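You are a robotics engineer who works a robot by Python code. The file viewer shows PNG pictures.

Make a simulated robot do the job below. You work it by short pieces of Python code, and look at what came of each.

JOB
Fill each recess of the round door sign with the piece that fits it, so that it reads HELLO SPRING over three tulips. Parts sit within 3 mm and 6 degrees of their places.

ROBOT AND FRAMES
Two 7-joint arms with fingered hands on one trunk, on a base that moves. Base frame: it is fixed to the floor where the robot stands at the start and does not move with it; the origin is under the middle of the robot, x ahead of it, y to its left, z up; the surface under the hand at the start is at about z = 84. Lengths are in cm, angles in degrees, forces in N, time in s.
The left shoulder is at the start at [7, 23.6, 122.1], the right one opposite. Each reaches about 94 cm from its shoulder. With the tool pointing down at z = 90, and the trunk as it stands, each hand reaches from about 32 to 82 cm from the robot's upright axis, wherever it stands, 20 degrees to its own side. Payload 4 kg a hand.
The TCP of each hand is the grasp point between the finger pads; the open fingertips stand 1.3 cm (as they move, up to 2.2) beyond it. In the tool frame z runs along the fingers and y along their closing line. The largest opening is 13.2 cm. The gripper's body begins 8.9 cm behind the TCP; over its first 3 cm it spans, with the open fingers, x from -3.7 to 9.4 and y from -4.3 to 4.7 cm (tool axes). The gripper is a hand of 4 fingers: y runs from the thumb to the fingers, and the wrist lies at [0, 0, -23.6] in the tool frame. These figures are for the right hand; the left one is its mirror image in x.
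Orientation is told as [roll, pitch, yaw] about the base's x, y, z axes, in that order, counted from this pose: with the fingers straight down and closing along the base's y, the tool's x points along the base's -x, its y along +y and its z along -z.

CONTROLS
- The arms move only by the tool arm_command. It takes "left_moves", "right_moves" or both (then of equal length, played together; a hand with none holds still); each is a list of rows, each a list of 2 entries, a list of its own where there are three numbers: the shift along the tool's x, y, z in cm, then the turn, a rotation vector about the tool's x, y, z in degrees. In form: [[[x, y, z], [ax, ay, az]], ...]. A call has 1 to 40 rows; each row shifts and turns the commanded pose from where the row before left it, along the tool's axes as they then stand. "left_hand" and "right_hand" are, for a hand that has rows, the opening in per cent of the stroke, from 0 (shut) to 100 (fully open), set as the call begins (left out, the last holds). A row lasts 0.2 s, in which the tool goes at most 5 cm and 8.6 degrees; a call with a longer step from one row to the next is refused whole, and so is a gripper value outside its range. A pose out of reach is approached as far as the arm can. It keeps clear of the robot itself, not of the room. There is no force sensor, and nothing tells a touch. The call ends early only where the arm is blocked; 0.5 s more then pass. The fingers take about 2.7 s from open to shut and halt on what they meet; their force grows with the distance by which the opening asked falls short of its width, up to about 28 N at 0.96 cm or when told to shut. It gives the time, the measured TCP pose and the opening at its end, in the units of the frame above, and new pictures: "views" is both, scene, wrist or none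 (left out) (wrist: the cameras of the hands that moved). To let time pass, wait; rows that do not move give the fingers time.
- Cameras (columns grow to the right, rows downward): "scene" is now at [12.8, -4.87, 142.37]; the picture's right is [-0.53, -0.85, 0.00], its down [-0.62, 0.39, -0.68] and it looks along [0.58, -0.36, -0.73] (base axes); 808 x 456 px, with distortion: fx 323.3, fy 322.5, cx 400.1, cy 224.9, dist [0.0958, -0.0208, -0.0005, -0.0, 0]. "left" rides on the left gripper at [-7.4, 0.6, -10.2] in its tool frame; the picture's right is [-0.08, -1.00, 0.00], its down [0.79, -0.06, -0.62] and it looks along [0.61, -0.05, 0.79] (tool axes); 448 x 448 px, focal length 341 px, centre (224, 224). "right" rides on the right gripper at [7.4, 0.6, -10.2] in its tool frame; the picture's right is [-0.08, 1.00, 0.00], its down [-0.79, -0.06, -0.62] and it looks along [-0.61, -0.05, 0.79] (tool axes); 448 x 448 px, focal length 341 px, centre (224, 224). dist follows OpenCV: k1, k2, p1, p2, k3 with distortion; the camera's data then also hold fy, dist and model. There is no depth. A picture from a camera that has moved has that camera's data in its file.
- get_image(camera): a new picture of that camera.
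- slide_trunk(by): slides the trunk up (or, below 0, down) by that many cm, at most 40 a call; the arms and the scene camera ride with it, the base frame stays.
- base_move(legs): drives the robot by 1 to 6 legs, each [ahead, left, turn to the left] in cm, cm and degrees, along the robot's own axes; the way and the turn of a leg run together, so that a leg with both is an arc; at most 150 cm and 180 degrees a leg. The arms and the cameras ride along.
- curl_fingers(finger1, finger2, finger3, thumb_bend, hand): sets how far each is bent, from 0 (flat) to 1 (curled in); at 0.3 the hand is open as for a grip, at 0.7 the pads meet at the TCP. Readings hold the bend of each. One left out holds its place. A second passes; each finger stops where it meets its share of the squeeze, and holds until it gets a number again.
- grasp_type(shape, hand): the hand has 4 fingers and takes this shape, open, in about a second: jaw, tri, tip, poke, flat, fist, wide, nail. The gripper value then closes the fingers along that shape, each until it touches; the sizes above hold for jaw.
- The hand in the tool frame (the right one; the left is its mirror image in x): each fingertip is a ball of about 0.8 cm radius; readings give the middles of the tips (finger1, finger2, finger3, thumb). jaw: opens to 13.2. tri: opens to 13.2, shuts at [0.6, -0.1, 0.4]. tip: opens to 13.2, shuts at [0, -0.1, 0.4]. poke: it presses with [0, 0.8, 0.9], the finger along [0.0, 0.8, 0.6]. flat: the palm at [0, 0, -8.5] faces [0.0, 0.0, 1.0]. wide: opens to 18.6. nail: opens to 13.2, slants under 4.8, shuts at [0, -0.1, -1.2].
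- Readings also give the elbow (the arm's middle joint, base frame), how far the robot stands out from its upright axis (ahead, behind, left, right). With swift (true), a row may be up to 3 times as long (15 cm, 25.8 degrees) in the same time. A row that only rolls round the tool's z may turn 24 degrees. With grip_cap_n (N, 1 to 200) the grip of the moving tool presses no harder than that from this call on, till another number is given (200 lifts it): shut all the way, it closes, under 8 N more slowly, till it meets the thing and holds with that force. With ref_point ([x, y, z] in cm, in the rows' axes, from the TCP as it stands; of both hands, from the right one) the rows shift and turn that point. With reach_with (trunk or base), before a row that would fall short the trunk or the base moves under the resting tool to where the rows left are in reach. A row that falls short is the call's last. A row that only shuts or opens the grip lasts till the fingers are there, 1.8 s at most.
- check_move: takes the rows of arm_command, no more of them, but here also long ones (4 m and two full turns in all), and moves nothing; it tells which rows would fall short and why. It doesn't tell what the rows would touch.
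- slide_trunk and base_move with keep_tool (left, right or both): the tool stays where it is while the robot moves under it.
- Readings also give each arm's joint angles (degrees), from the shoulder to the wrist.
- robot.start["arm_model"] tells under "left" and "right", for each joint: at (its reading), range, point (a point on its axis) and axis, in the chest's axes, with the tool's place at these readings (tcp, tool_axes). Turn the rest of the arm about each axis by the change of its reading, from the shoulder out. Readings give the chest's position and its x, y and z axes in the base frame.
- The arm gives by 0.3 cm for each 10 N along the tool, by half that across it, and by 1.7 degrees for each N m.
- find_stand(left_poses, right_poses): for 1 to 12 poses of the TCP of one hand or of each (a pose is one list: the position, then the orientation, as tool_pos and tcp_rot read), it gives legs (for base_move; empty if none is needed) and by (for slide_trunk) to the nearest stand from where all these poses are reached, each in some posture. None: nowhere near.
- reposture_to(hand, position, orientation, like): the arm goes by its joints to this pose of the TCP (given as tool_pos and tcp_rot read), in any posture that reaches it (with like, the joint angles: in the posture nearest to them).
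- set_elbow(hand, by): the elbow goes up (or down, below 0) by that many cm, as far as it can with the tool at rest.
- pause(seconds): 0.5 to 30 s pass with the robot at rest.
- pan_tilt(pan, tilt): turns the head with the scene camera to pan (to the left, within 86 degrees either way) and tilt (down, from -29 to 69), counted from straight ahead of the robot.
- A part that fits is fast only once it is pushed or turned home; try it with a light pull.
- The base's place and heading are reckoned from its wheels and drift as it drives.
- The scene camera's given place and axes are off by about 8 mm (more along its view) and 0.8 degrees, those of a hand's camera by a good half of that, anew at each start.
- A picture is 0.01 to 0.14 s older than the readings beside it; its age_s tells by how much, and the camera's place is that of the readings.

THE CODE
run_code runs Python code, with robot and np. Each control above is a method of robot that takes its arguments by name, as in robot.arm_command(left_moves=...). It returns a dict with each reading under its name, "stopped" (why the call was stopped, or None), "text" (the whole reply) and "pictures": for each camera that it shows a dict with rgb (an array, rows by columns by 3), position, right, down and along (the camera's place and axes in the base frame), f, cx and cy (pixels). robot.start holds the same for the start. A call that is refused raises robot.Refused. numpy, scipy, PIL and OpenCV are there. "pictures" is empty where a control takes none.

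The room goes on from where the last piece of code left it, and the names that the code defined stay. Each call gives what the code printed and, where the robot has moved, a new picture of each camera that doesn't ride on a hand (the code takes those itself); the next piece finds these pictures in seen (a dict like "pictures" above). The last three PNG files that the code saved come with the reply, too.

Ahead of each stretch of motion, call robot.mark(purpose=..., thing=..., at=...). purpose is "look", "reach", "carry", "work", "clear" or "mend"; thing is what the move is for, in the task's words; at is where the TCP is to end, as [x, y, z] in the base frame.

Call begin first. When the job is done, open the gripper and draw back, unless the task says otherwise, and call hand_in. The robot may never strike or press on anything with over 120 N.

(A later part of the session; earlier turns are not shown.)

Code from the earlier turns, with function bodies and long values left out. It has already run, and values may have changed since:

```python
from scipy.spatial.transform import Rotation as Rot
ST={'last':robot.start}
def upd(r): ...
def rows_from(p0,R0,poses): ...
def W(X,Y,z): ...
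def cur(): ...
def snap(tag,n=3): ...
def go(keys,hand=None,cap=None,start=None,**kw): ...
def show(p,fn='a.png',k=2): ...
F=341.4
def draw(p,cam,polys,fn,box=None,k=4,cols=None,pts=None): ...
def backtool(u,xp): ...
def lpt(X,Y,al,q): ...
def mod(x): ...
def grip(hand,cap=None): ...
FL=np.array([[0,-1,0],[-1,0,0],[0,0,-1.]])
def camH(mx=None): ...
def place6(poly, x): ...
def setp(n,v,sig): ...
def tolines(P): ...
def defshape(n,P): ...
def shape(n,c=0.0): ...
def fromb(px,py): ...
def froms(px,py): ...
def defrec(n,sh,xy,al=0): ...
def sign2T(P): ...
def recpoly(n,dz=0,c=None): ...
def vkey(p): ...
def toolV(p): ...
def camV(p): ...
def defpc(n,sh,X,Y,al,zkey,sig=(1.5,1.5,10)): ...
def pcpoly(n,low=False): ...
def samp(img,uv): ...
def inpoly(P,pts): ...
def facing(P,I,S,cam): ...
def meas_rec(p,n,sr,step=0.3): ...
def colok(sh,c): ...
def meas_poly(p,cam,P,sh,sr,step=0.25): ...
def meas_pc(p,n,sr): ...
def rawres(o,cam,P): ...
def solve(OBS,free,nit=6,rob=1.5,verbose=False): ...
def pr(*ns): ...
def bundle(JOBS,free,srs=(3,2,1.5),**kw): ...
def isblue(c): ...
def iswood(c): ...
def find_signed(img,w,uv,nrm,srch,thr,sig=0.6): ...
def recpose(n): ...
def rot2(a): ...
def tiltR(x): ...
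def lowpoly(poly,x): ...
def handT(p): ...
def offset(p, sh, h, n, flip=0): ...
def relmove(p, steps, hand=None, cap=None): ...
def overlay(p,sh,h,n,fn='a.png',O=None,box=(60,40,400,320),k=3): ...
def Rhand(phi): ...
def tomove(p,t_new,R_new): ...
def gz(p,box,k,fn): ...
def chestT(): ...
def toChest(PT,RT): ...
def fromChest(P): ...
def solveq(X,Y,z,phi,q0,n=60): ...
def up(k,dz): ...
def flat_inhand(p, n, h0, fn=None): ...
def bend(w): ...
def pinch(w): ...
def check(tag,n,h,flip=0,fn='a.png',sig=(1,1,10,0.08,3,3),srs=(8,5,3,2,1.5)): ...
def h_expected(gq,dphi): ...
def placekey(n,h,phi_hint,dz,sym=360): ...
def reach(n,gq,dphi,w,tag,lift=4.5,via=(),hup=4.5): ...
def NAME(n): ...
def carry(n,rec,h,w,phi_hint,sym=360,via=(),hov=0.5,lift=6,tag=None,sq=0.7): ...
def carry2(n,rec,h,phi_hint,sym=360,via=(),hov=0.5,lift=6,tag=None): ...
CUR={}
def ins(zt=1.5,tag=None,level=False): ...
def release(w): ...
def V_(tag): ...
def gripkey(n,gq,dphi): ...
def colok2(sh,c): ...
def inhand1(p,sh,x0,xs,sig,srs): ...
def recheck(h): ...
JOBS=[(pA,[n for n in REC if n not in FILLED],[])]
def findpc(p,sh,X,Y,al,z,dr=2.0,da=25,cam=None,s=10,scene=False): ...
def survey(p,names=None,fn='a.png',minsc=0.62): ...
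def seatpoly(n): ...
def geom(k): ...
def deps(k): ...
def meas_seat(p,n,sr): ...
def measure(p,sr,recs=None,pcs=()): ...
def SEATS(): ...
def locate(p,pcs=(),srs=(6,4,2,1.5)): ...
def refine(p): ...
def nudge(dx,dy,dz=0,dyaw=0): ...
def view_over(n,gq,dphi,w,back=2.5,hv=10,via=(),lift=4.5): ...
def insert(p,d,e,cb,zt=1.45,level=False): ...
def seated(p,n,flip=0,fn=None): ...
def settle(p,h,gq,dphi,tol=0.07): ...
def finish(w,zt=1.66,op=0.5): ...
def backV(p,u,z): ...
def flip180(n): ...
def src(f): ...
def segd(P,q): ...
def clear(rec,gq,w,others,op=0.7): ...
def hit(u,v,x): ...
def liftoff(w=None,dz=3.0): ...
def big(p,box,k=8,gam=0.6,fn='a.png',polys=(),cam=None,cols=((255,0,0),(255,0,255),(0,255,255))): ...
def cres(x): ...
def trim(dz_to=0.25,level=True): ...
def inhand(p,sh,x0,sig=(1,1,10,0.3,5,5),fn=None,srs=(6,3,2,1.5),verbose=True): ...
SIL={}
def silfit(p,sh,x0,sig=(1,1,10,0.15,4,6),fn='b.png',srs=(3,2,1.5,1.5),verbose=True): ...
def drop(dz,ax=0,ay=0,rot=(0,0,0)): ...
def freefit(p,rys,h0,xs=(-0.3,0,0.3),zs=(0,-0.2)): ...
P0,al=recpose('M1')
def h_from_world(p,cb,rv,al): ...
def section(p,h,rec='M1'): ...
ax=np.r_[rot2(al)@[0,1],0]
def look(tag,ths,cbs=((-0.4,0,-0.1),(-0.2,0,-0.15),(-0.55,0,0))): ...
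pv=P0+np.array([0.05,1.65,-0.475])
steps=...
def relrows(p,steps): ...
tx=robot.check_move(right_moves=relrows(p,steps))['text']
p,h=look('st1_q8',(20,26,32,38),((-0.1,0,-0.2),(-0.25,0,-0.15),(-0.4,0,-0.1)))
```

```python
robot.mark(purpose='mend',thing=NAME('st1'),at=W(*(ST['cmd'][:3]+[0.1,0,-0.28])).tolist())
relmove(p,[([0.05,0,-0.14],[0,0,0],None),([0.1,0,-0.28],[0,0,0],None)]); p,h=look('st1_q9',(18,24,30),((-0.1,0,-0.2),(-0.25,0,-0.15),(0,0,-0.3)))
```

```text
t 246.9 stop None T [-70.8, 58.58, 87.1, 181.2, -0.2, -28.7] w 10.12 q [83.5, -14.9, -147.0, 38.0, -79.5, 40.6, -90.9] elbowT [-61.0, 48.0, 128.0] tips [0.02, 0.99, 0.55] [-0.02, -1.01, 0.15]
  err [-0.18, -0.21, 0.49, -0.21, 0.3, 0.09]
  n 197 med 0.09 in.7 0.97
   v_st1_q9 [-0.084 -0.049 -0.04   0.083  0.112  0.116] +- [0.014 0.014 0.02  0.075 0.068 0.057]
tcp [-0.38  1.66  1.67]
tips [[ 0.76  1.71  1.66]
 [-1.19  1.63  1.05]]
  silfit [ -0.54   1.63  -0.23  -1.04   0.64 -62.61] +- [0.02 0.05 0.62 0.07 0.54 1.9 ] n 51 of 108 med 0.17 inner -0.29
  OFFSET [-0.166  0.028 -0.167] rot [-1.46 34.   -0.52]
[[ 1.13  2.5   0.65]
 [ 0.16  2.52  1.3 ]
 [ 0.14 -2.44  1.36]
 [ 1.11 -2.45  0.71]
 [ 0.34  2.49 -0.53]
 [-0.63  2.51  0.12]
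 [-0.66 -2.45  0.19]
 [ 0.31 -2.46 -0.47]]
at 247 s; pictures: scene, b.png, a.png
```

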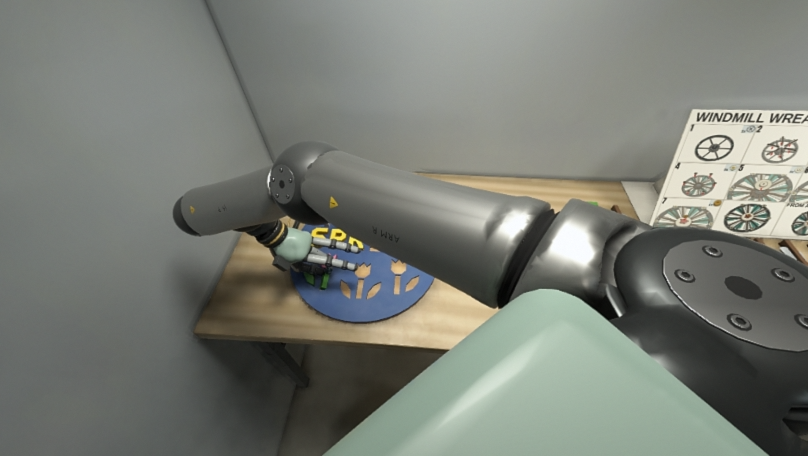

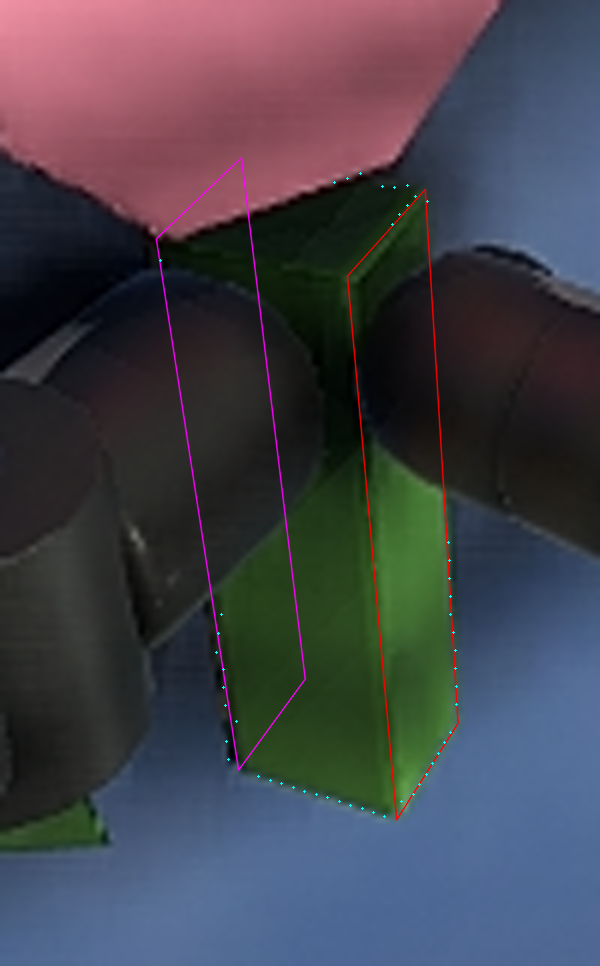

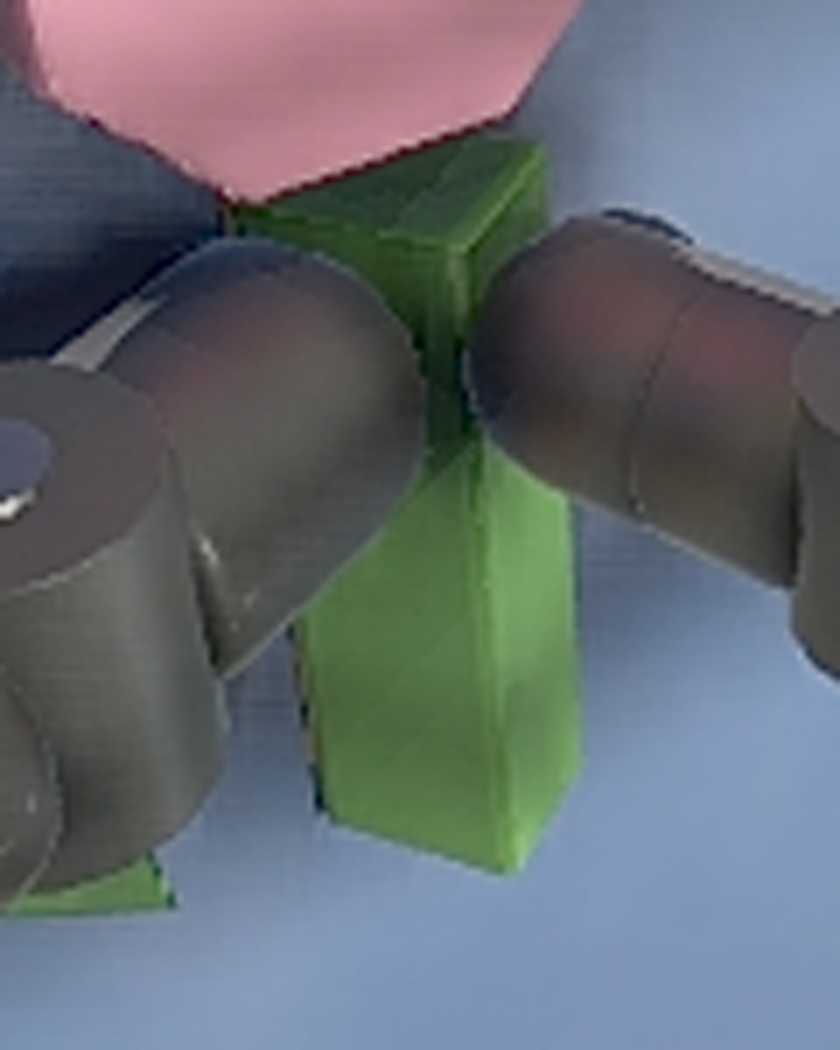

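```python
robot.mark(purpose='mend',thing=NAME('st1'),at=W(*(P0+[0.3,1.4,3.0])).tolist())
r=upd(robot.curl_fingers(hand='right',finger2=0.55)); print(r['right_bend'],r['right_fingertips'])
c=ST['cmd'].copy(); print(c-np.r_[P0,0,0,0])
k=np.array([P0[0]+0.2,P0[1]+1.6,P0[2]+3.0,181.4,0,4.5])
keys=[c+[-0.55,0,0.45,0,0,0],c+[-0.65,0,1.3,0,0,6],k]
go(keys,start=c,blend=0.3,amax=1.0)
p,h=look('st1_q10',(18,24,30),((-0.1,0,-0.2),(-0.25,0,-0.15),(0,0,-0.3)))
```

```text
[0.01, 0.56, 0.01, 0.73] [[2.26, 10.29, -1.27], [-0.02, 3.08, 0.52], [-2.28, 10.3, -1.23], [0.04, -1.03, 0.22]]
[ -0.11102122   1.86732648   1.24130886 181.41056848  -0.49735223 -28.79396156]
t 250.8 stop None T [-70.08, 58.36, 88.43, 181.3, 0.2, 4.3] w 10.42 q [90.4, 27.0, -117.3, 93.3, -58.7, -2.5, -74.5] elbowT [-43.0, 63.0, 133.0] tips [-0.03, 3.22, 0.54] [0.04, -1.34, 0.34]
  err [0.22, -0.17, 0.06, -0.1, 0.2, -0.2] 9 rows
  n 130 med 0.16 in.7 0.89
   v_st1_q10 [-0.058 -0.013 -0.069  0.042 -0.028  0.09 ] +- [0.008 0.013 0.015 0.105 0.087 0.059]
tcp [0.29 1.42 3.  ]
tips [[ 3.46  1.47  2.22]
 [-1.07  1.43  2.76]]
  silfit [ -0.3    1.34   0.41  -1.87  -0.78 -24.79] +- [0.01 0.04 0.23 0.07 0.52 0.88] n 85 of 107 med 0.13 inner -0.21
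  OFFSET [-0.208  0.1   -0.136] rot [ 0.43 29.09  0.39]
[[ 1.    2.56  0.87]
 [-0.02  2.54  1.44]
 [-0.02 -2.41  1.33]
 [ 1.01 -2.4   0.77]
 [ 0.31  2.58 -0.37]
 [-0.71  2.57  0.2 ]
 [-0.71 -2.39  0.09]
 [ 0.32 -2.37 -0.47]]
at 251 s; pictures: scene, b.png, a.png
```

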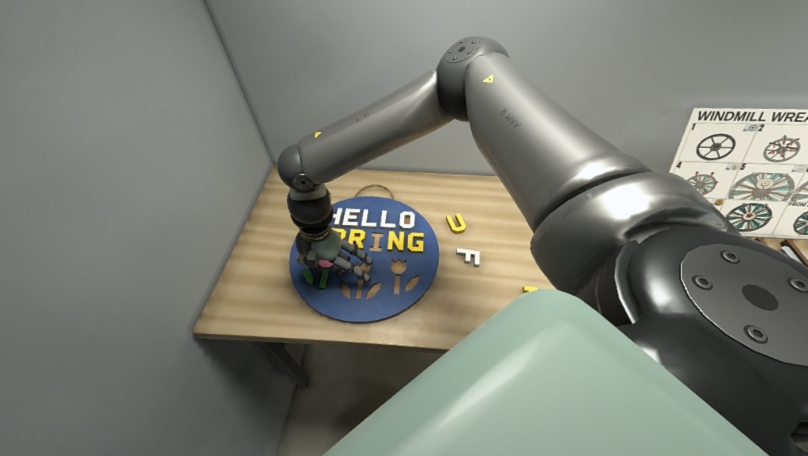

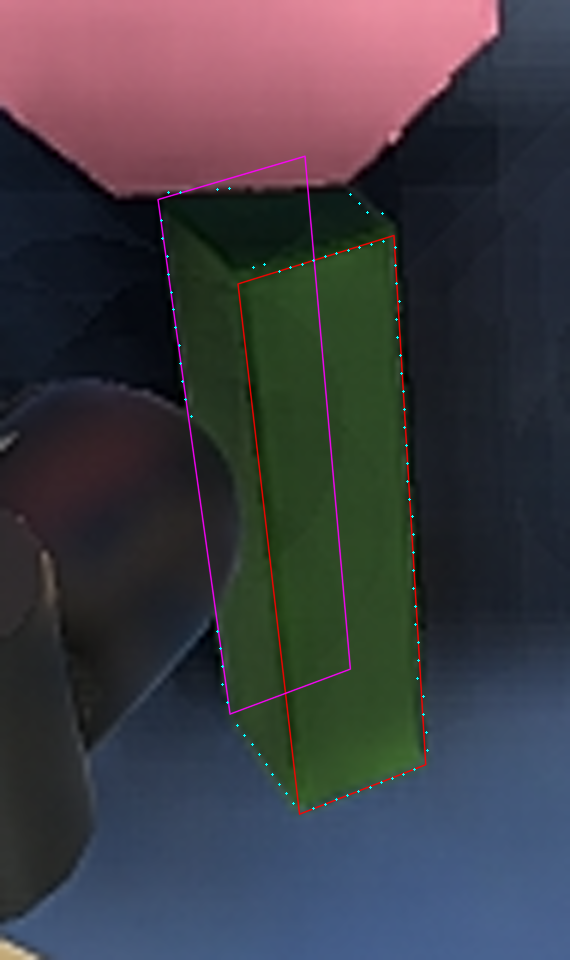

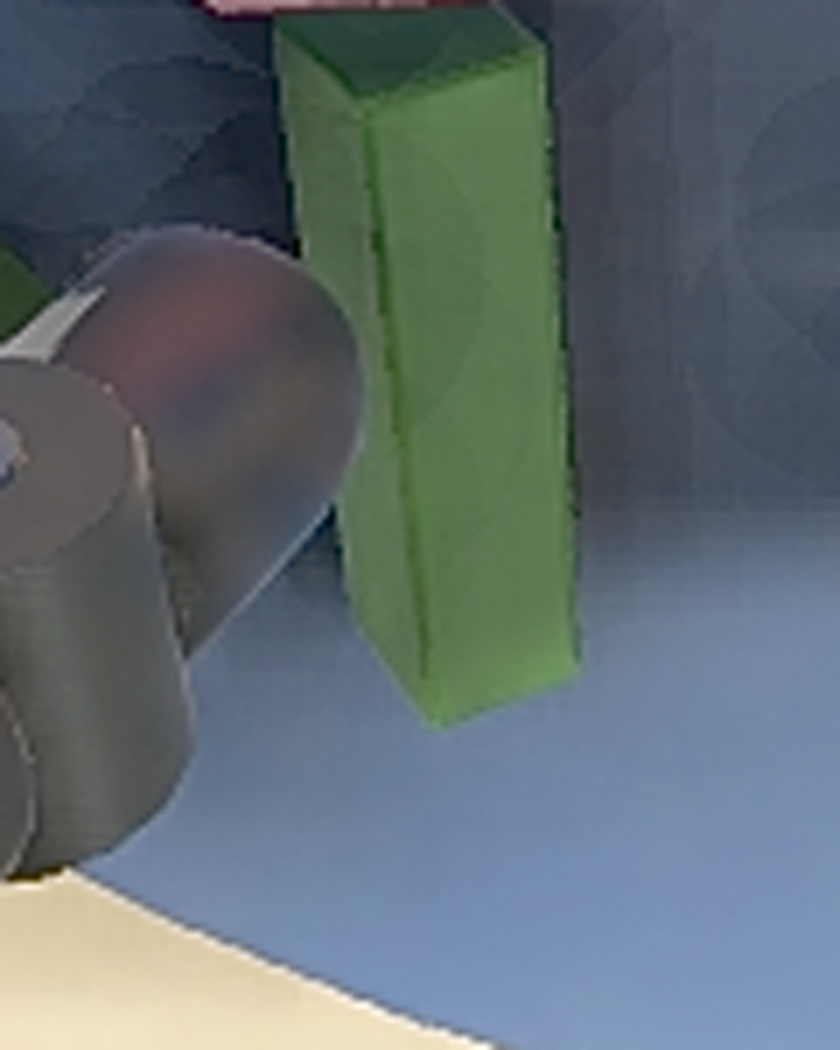

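```python
relmove(p,[([0.14,0,-0.1],[0,0,0],None),([0.14,0,-0.6],[0,0,0],None),([0.14,0,-1.05],[0,0,0],None),([0.14,0,-1.28],[0,0,0],None)],hand=2.2/13.2*100)
p,h=look('st1_q11',(24,30),((-0.2,0,-0.2),(-0.3,0,-0.15)))
```

```text
t 252.0 stop None T [-70.18, 58.31, 87.18, 181.3, 0.2, 4.2] w 2.06 q [89.1, 26.6, -117.7, 92.1, -57.7, -3.2, -75.2] elbowT [-43.0, 63.0, 132.0] tips [-0.05, 1.69, 0.38] [-0.01, -1.69, 0.26]
  err [-0.01, -0.21, 0.09, -0.1, 0.2, -0.3]
  n 116 med 0.18 in.7 0.89
   v_st1_q11 [ 0.044 -0.032 -0.073  0.05  -0.021  0.045] +- [0.006 0.011 0.013 0.105 0.083 0.061]
tcp [0.39 1.42 1.72]
tips [[ 2.05  1.41  1.22]
 [-1.31  1.37  1.59]]
  silfit [ -0.12   1.4    0.17  -0.71  -0.04 -26.17] +- [0.01 0.05 0.22 0.06 0.56 0.84] n 89 of 114 med 0.17 inner -0.91
  OFFSET [-0.234  0.012 -0.228] rot [-0.39 30.39  0.15]
[[ 0.99  2.48  0.71]
 [-0.01  2.48  1.31]
 [-0.01 -2.48  1.27]
 [ 1.   -2.47  0.68]
 [ 0.27  2.49 -0.51]
 [-0.73  2.48  0.08]
 [-0.73 -2.47  0.05]
 [ 0.28 -2.47 -0.54]]
at 252 s; pictures: scene, b.png, a.png
```

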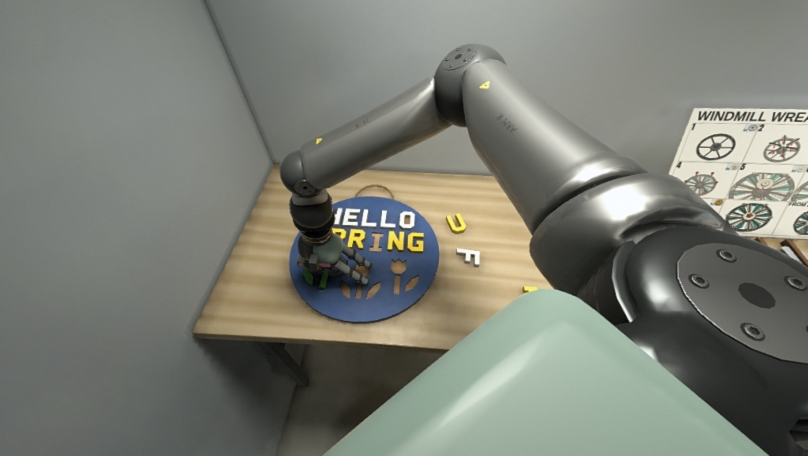

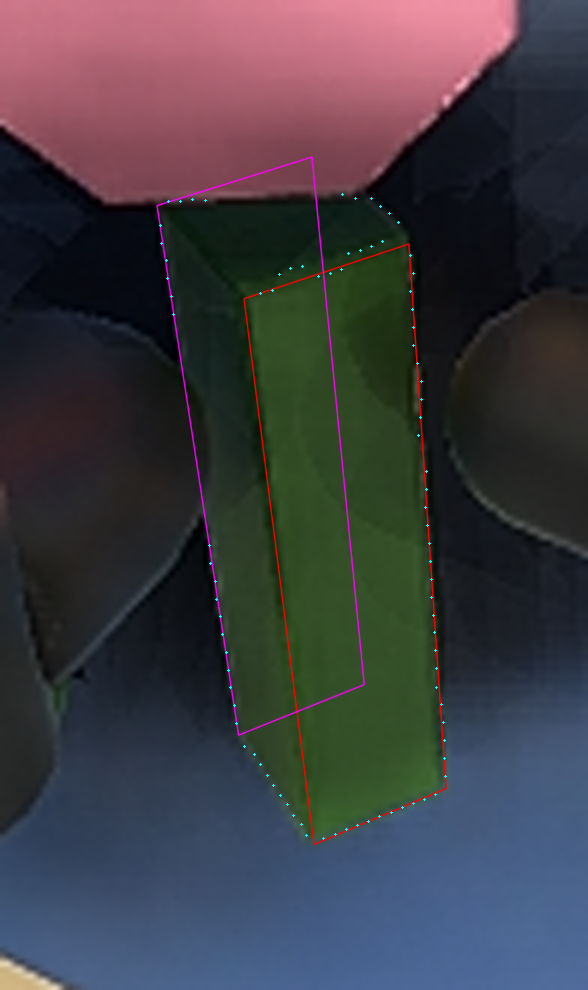

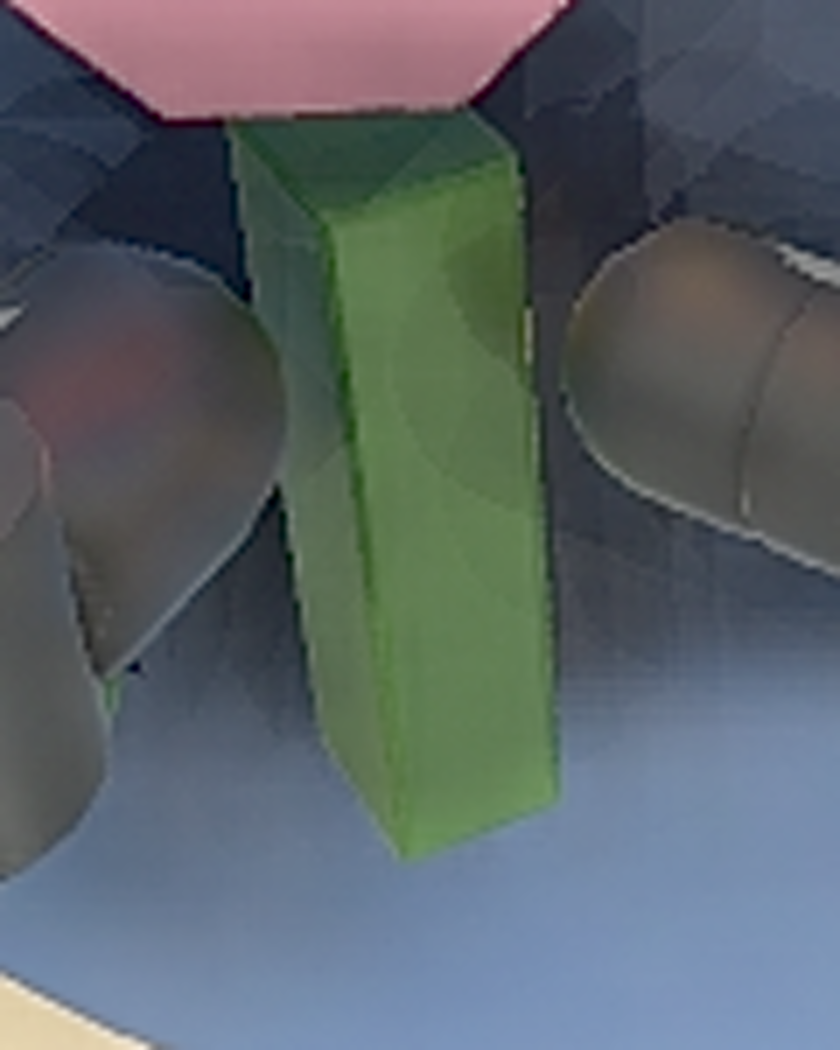

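```python
relmove(p,[([0,0,-0.05],[0,3,0],P0+np.array([-1.1,1.4,1.5]))])
pinch(0.5); p,h=look('st1_q12',(18,24,30,36),((-0.2,0,-0.2),(-0.3,0,-0.15))); print(np.round(cur()-ST['cmd'],2))
```

```text
t 252.7 stop None T [-70.14, 58.3, 87.18, 181.4, 0.3, 7.4] w 2.19 q [88.7, 29.3, -117.5, 94.8, -54.8, -5.6, -76.1] elbowT [-42.0, 63.0, 132.0] tips [-0.04, 1.76, 0.53] [-0.08, -2.15, 0.39]
  err [0.02, -0.22, 0.22, 0.02, 0.23, -0.1]
pinch t 253.7 [0.0, 0.67, 0.0, 0.68] gap 0.76 [-0.05  1.32  0.58] [-0.04 -1.2   0.31]
  n 120 med 0.22 in.7 0.89
   v_st1_q12 [ 0.081 -0.057 -0.095  0.076 -0.011 -0.022] +- [0.007 0.012 0.012 0.101 0.084 0.059]
tcp [0.45 1.43 1.75]
tips [[ 1.69  1.41  1.  ]
 [-0.78  1.36  1.59]]
  silfit [ -0.24   1.35  -0.14  -0.75   1.08 -30.15] +- [0.01 0.04 0.25 0.06 0.5  1.05] n 69 of 115 med 0.21 inner -0.08
  OFFSET [-0.232  0.051 -0.162] rot [-1.76 37.44  0.04]
[[ 1.09  2.54  0.57]
 [ 0.16  2.55  1.28]
 [ 0.19 -2.41  1.35]
 [ 1.12 -2.41  0.64]
 [ 0.23  2.52 -0.55]
 [-0.7   2.53  0.16]
 [-0.68 -2.43  0.22]
 [ 0.25 -2.43 -0.49]]
[ 0.04 -0.2   0.25  0.02  0.13 -0.1 ]
at 254 s; pictures: scene, b.png, a.png
```

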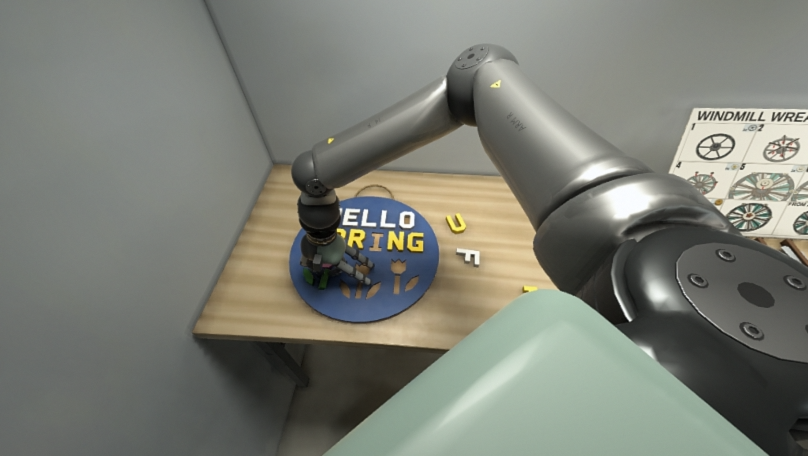

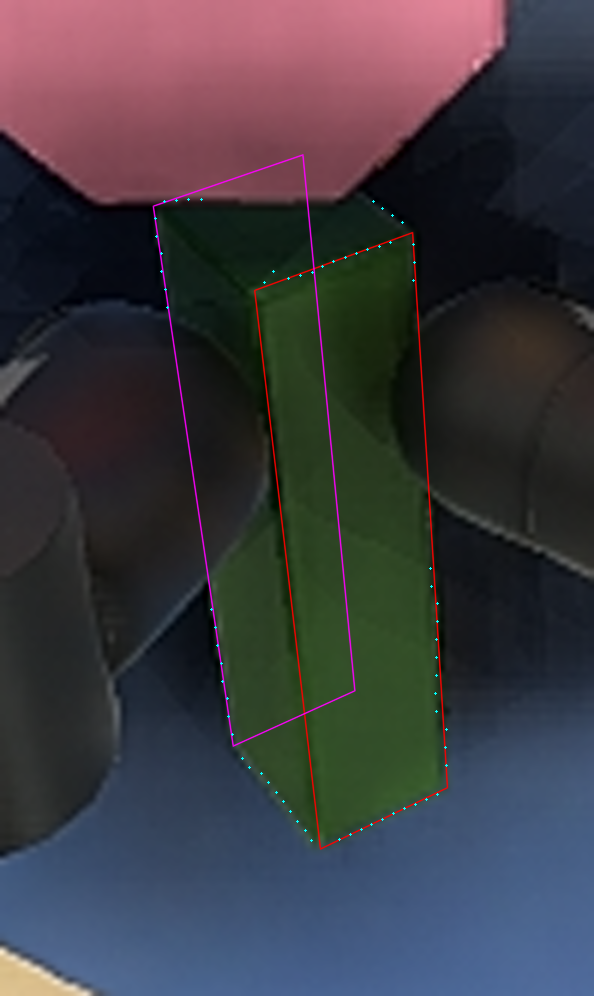

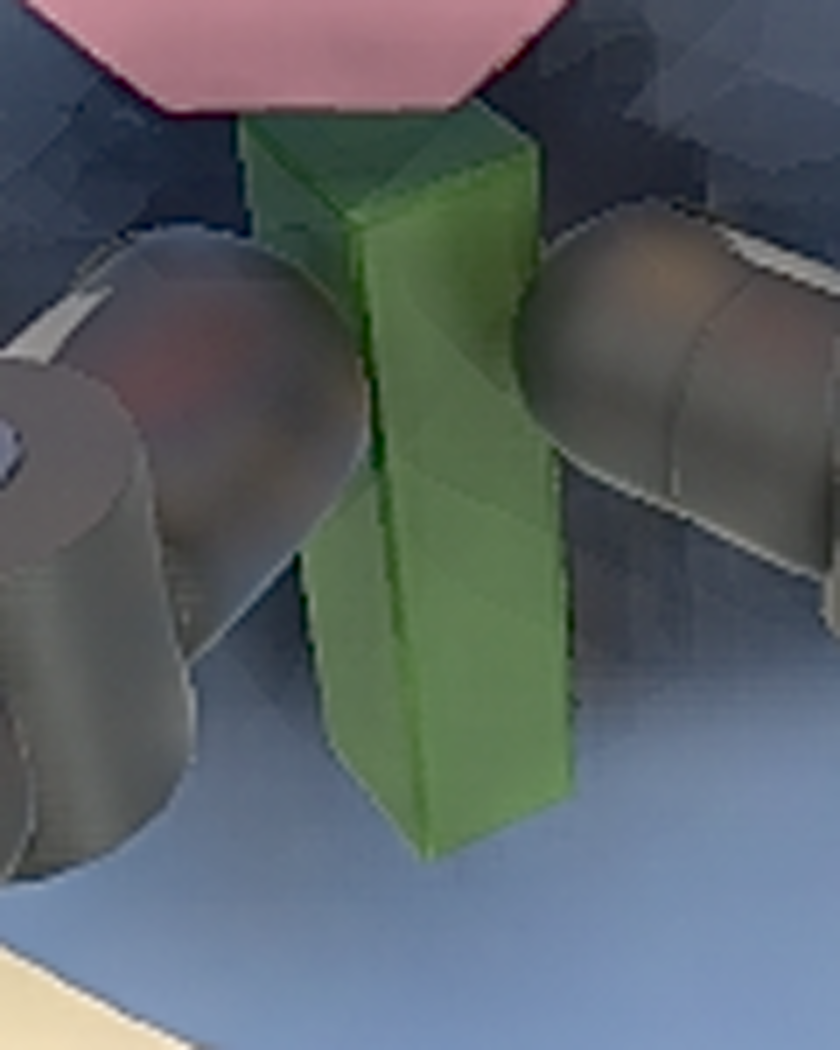

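```python
r=upd(robot.curl_fingers(hand='right',thumb_bend=0.635)); print(r['right_bend'],r['right_fingertips'])
relmove(p,[([0.0,0,-0.1],[0,0,0],None)])
p,h=look('st1_q13',(24,30,36),((-0.2,0,-0.2),(-0.3,0,-0.15))); print(np.round(cur()-ST['cmd'],2))
```

```text
[0.0, 0.67, 0.0, 0.63] [[2.32, 10.42, -1.34], [-0.05, 1.32, 0.58], [-2.38, 10.42, -1.32], [-0.03, -2.06, 0.28]]
t 255.4 stop None T [-70.03, 58.42, 87.16, 181.2, 0.1, 7.5] w 11.32 q [88.6, 29.4, -117.6, 94.7, -54.8, -5.5, -76.2] elbowT [-42.0, 63.0, 132.0] tips [0.05, 1.18, 0.54] [-0.03, -2.06, 0.28]
  err [0.13, -0.1, 0.3, -0.18, 0.03, 0.0]
  n 118 med 0.17 in.7 0.89
   v_st1_q13 [-0.026 -0.043 -0.08   0.043  0.002  0.093] +- [0.007 0.012 0.013 0.1   0.087 0.059]
tcp [0.47 1.45 1.68]
tips [[ 1.57  1.53  0.99]
 [-1.61  1.37  1.66]]
  silfit [ -0.02   1.37   0.36  -0.66   1.07 -26.63] +- [0.01 0.05 0.23 0.07 0.51 0.87] n 83 of 114 med 0.14 inner 0.37
  OFFSET [-0.353  0.037 -0.168] rot [-1.54 34.01  0.43]
[[ 0.91  2.54  0.65]
 [-0.06  2.53  1.31]
 [-0.01 -2.42  1.35]
 [ 0.96 -2.42  0.7 ]
 [ 0.11  2.52 -0.52]
 [-0.86  2.51  0.13]
 [-0.8  -2.44  0.18]
 [ 0.16 -2.44 -0.48]]
[ 0.13 -0.1   0.3  -0.18  0.03  0.  ]
at 255 s; pictures: scene, b.png, a.png
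```

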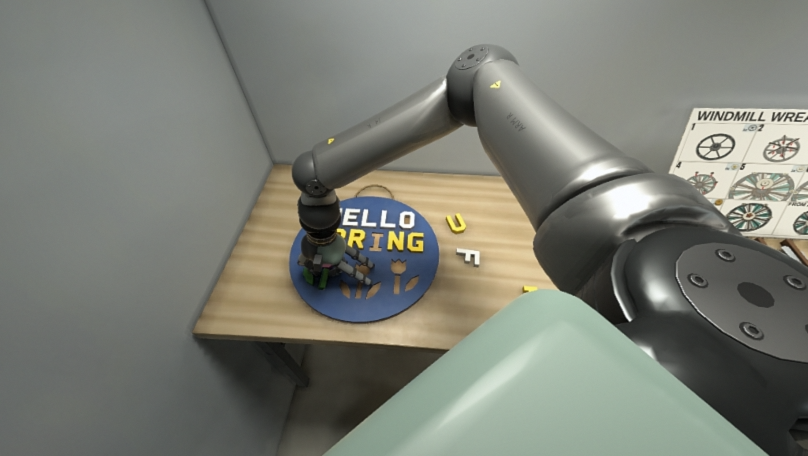

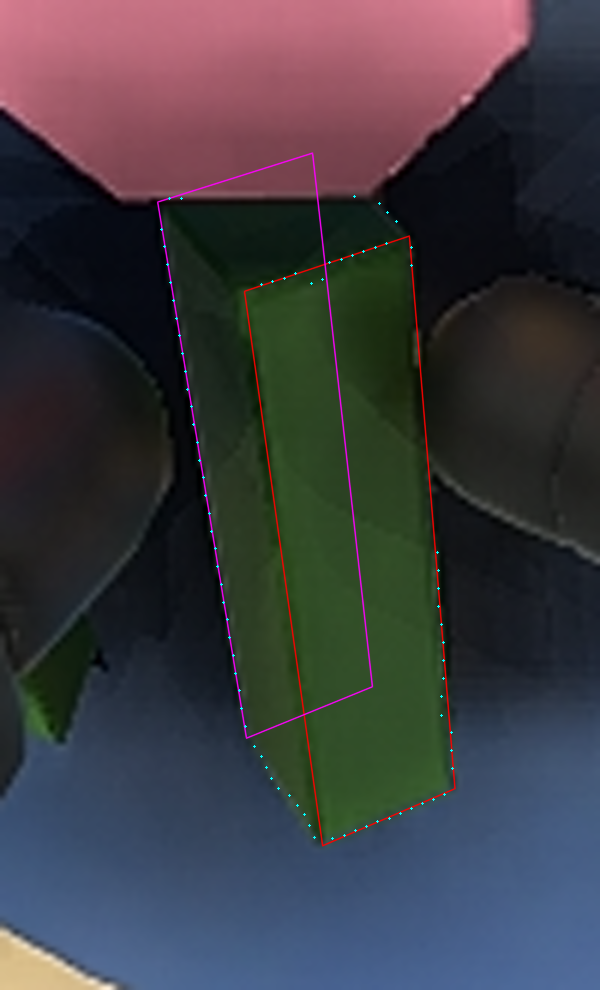

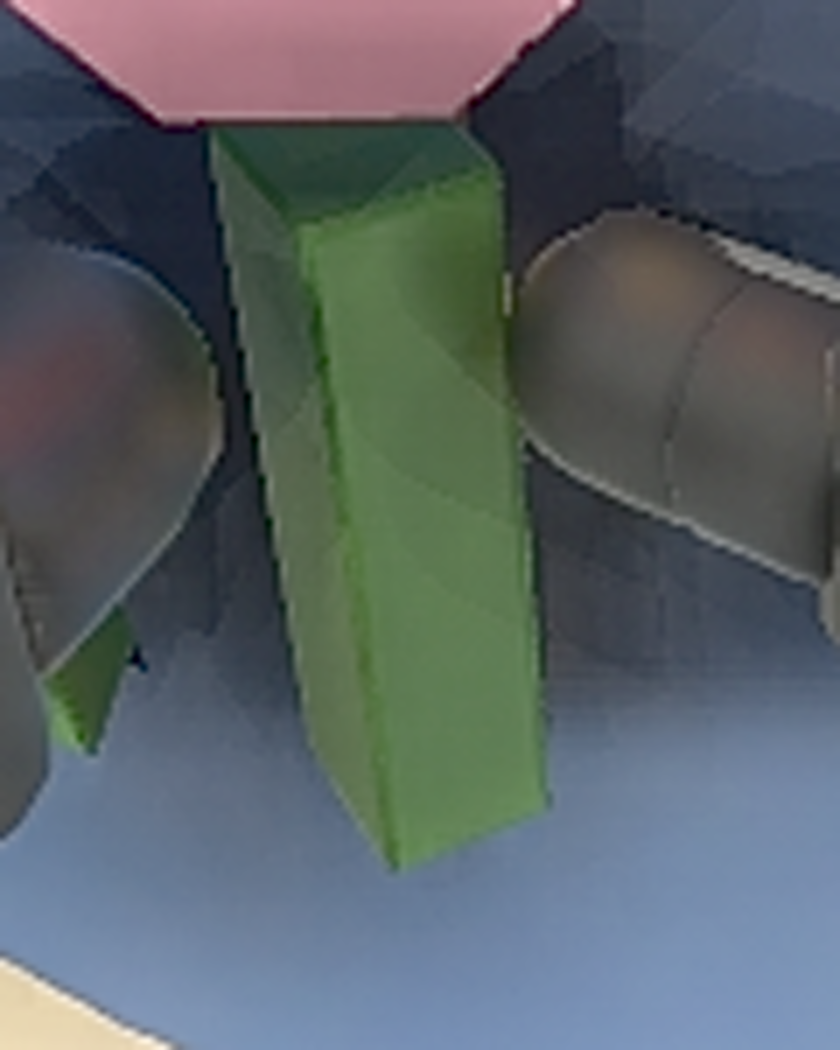

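```python
relmove(p,[([0.02,0,0.1],[0,-5,0],P0+np.array([1.68,1.45,0.97]))])
r=upd(robot.curl_fingers(hand='right',thumb_bend=0.70)); print(r['right_bend'],r['right_fingertips'])
p,h=look('st1_q14',(24,30,36,42),((-0.2,0,-0.2),(-0.35,0,-0.15))); print(np.round(cur()-ST['cmd'],2))
```

```text
t 255.9 stop None T [-70.03, 58.46, 87.06, 181.3, 0.1, 2.5] w 11.31 q [89.0, 25.1, -117.8, 90.3, -59.3, -1.8, -75.2] elbowT [-44.0, 63.0, 132.0] tips [0.01, 1.21, 0.6] [-0.03, -2.06, 0.28]
  err [0.17, -0.07, 0.21, -0.1, 0.15, -0.0]
[0.0, 0.63, 0.0, 0.73] [[2.32, 10.42, -1.34], [0.02, 1.78, 0.8], [-2.38, 10.42, -1.32], [-0.09, -0.44, 0.13]]
  n 121 med 0.2 in.7 0.91
   v_st1_q14 [-0.005 -0.092 -0.037  0.039 -0.095  0.097] +- [0.007 0.012 0.013 0.101 0.083 0.062]
tcp [0.01 1.4  1.87]
tips [[ 1.75  1.46  0.98]
 [-0.43  1.3   1.76]]
  silfit [ -1.12   1.31  -0.33  -0.93   0.59 -63.62] +- [0.01 0.05 0.68 0.07 0.51 1.39] n 59 of 112 med 0.12 inner None
  OFFSET [-0.182  0.076  0.311] rot [-2.14 66.42 -0.18]
[[ 1.35  2.55  0.31]
 [ 0.89  2.56  1.39]
 [ 0.9  -2.39  1.43]
 [ 1.36 -2.4   0.36]
 [ 0.05  2.55 -0.25]
 [-0.42  2.55  0.82]
 [-0.41 -2.4   0.86]
 [ 0.06 -2.41 -0.21]]
[-0.31 -0.19  0.54 -0.1   0.35  0.5 ]
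at 257 s; pictures: scene, b.png, a.png
```

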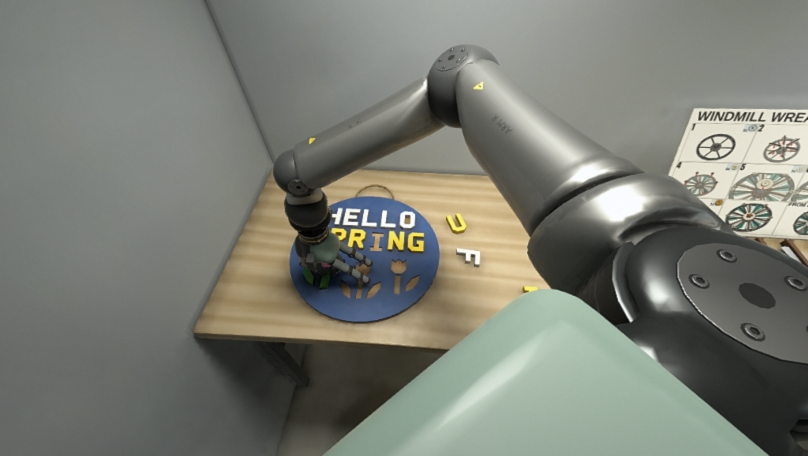

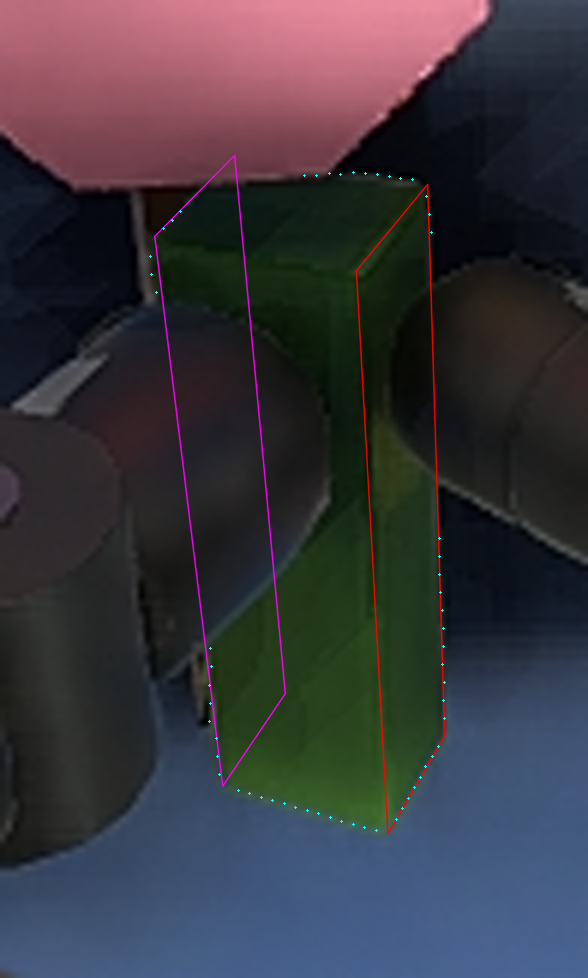

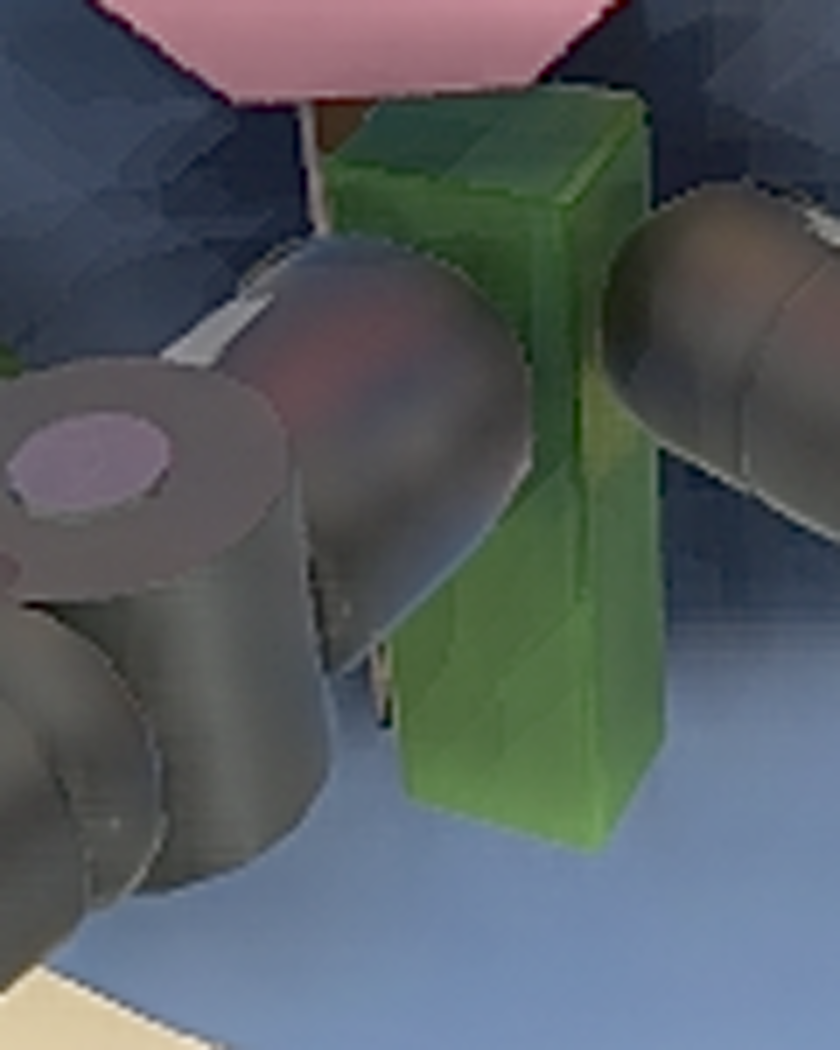

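```python
robot.mark(purpose='mend',thing=NAME('st1'),at=W(*(ST['cmd'][:3]+[0,0,3])).tolist())
r=upd(robot.curl_fingers(hand='right',thumb_bend=0.6)); print(r['right_bend'],r['right_fingertips'])
p,h=look('st1_q15',(30,40,50,60),((-0.2,0,-0.1),(-0.35,0,0.0),(-0.2,0,0.2))); print(np.round(cur()-ST['cmd'],2))
```

```text
[0.0, 0.66, 0.0, 0.63] [[2.32, 10.42, -1.34], [-0.04, 1.51, 0.63], [-2.38, 10.42, -1.32], [0.07, -2.2, 0.37]]
  n 126 med 0.16 in.7 0.88
   v_st1_q15 [-0.003 -0.071 -0.066  0.063  0.022  0.09 ] +- [0.006 0.011 0.013 0.102 0.081 0.059]
tcp [0.39 1.41 1.66]
tips [[ 1.88  1.41  0.96]
 [-1.82  1.43  1.38]]
  silfit [ -0.29   1.34   0.14  -0.7    0.7  -39.19] +- [0.01 0.04 0.26 0.06 0.44 1.18] n 86 of 115 med 0.13 inner 0.02
  OFFSET [-0.257  0.045 -0.12 ] rot [-1.45 41.54  0.11]
[[ 1.12  2.53  0.53]
 [ 0.24  2.53  1.31]
 [ 0.27 -2.42  1.34]
 [ 1.14 -2.43  0.57]
 [ 0.18  2.52 -0.53]
 [-0.7   2.52  0.25]
 [-0.68 -2.44  0.28]
 [ 0.2  -2.44 -0.5 ]]
[ 0.2  -0.15  0.25 -0.2   0.15 -0.2 ]
at 258 s; pictures: scene, b.png, a.png
```

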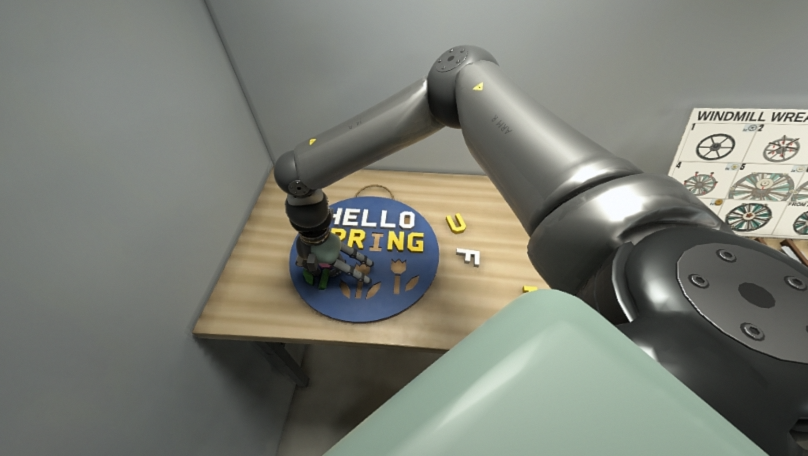

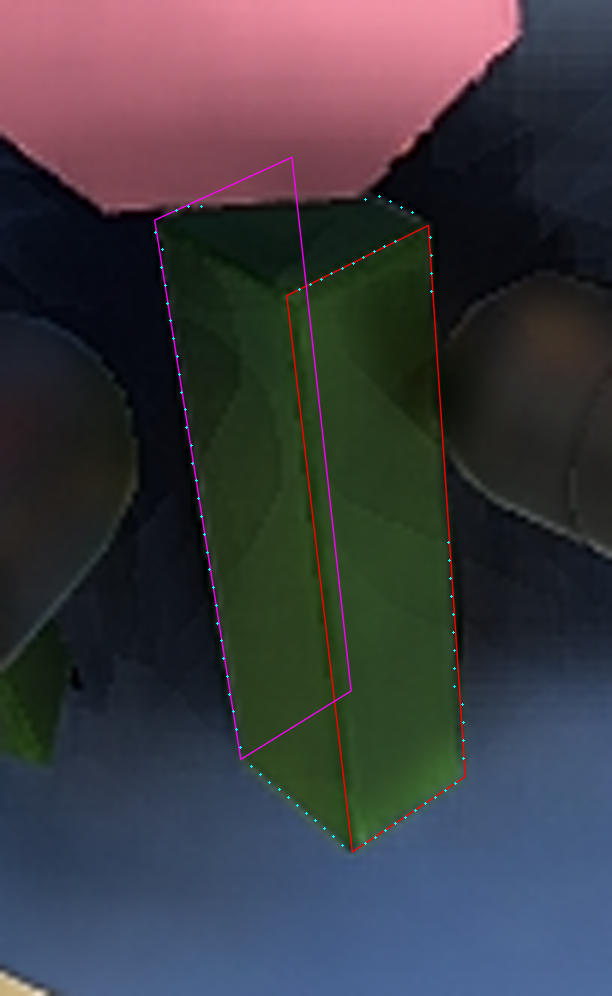

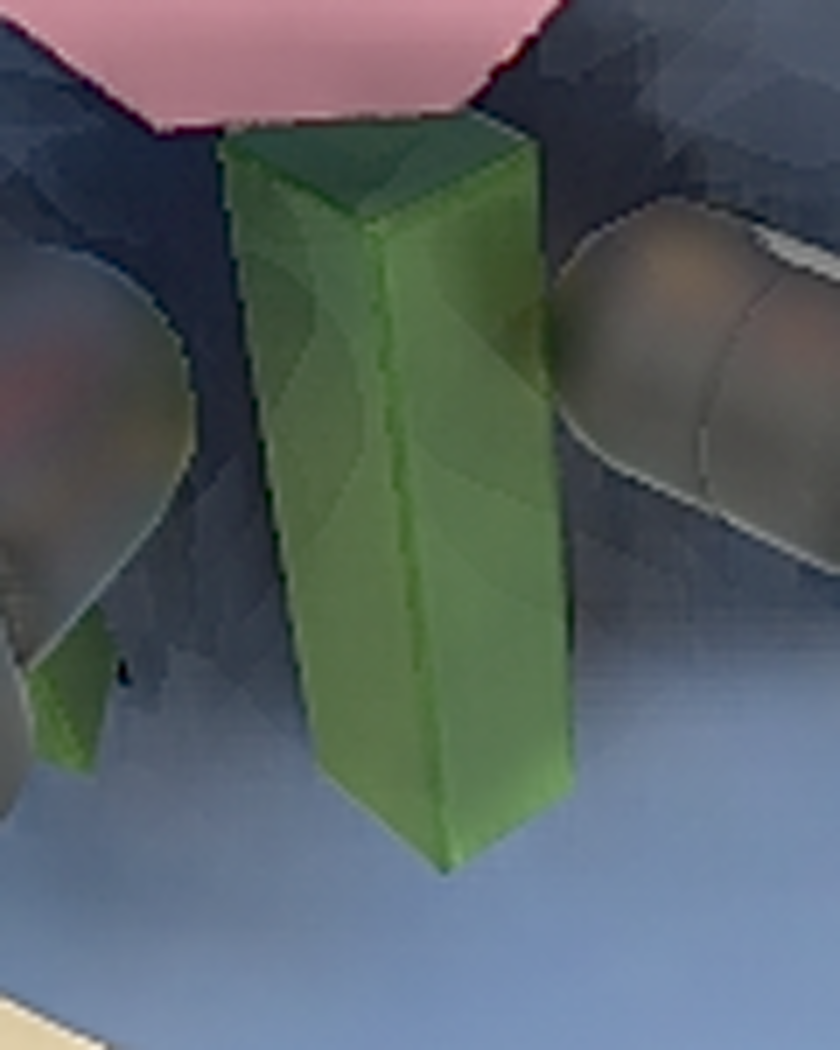

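```python
liftoff(3.6,3.0)
p=view_over('st2',(0,0),-90,4.96+1.2,back=2.5,hv=9,via=[[-62,62,93,160,0,-2]],lift=1.5)
```

```text
t 259.5 stop None T [-70.12, 58.35, 89.84, 181.2, 0.1, 2.5] w 3.63 q [91.8, 26.2, -116.3, 93.2, -61.9, -0.7, -73.8] elbowT [-43.0, 63.0, 134.0] tips [0.03, 2.61, 0.5] [-0.02, -2.72, 0.42]
  err [0.08, -0.17, -0.01, -0.2, 0.15, -0.0] 3 rows
t 265.9 stop None T [-2.03, 84.63, 94.86, 0.1, 0.0, -2.0] w 6.06 q [86.0, 81.7, -114.3, 35.2, -72.2, 24.3, -2.0] elbowT [-11.0, 58.0, 132.0] tips [0.08, 3.71, 0.48] [0.0, -3.98, 0.38]
  err [0.08, -0.17, 0.06, 0.1, 0.0, 0.0] 26 rows
  find st2 [ 0.58 -1.42 88.19 90.  ] shift 0.7 0.9
  find lf1 [ 0.79 -1.67 82.66 -8.  ] shift 0.5 0.8
  n 8097 med 0.12 in.7 0.95
   zA [85.309] +- [0.028]
   p_lf1 [-1.662 82.653 -9.6  ] +- [0.083 0.087 0.37 ]
at 266 s; pictures: scene, a.png
```

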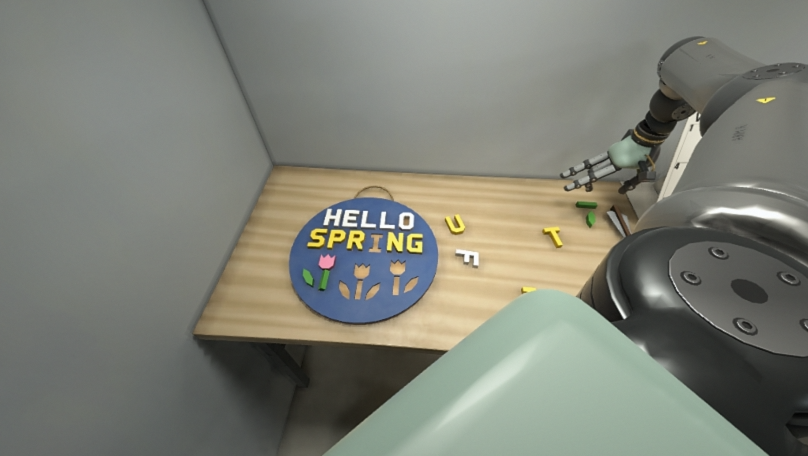

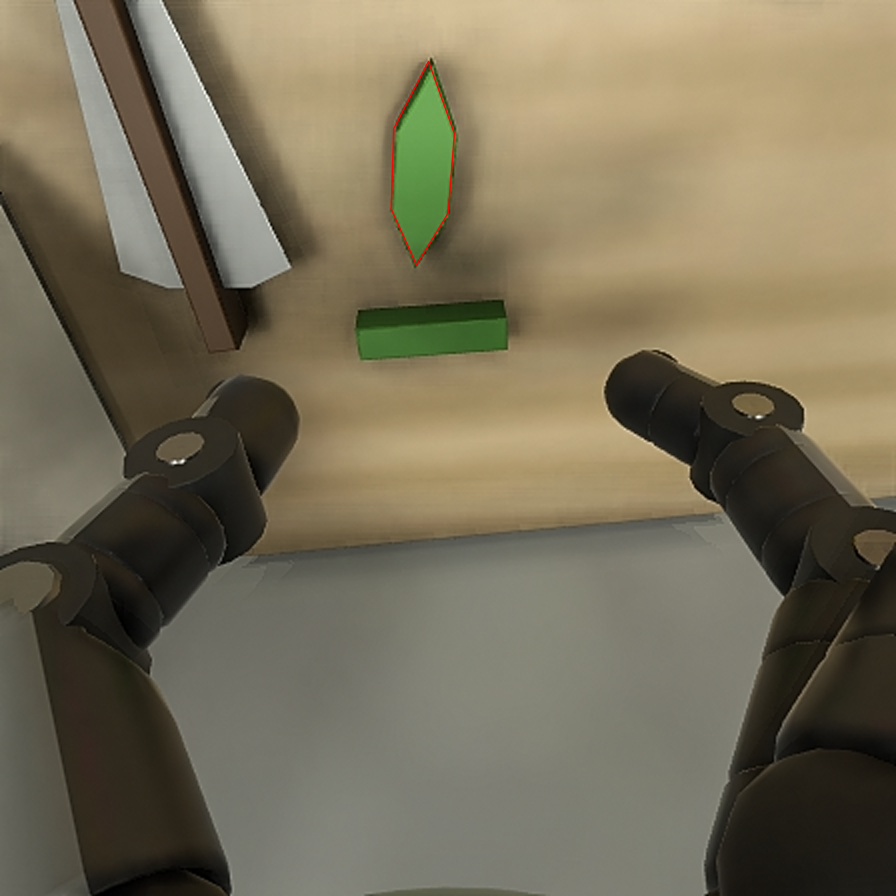

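```python
JOBS.pop(); survey(p,minsc=0.5)
def backp(p,u,v,z):
    Rc,tc=camV(p); d=Rc.T@np.array([(u-223.5)/F,(v-223.5)/F,1]); return tc+d*(z-tc[2])/d[2]
for nm,(u,v) in dict(corner=(290,267),blade2=(250,287),spar=(238,348),sparlow=(247,320)).items():
    print(nm,[backp(p,u/2,v/2,z)[:2].round(1).tolist() for z in (83.9,84.9,85.9)])
draw(p,camV(p),[pcpoly('st2'),pcpoly('st2')-[0,0,1.42]],'b.png',k=8,cols=[(255,0,0),(255,0,255)]);
```

```text
find st2 [ 0.57 -1.42 88.19 90.  ] shift 0.7 0.9
  n 8144 med 0.12 in.7 0.95
   zA [85.318] +- [0.028]
   p_st2 [-1.427 88.133 89.186] +- [0.086 0.092 0.44 ]
   p_lf1 [-1.655 82.65  -9.872] +- [0.083 0.087 0.375]
corner [[3.0, 85.8], [2.7, 85.4], [2.5, 85.0]]
blade2 [[4.5, 86.3], [4.2, 85.9], [3.8, 85.5]]
spar [[5.5, 88.6], [5.1, 88.0], [4.8, 87.5]]
sparlow [[4.9, 87.5], [4.6, 87.0], [4.2, 86.5]]
at 266 s; pictures: a.png, b.png
```

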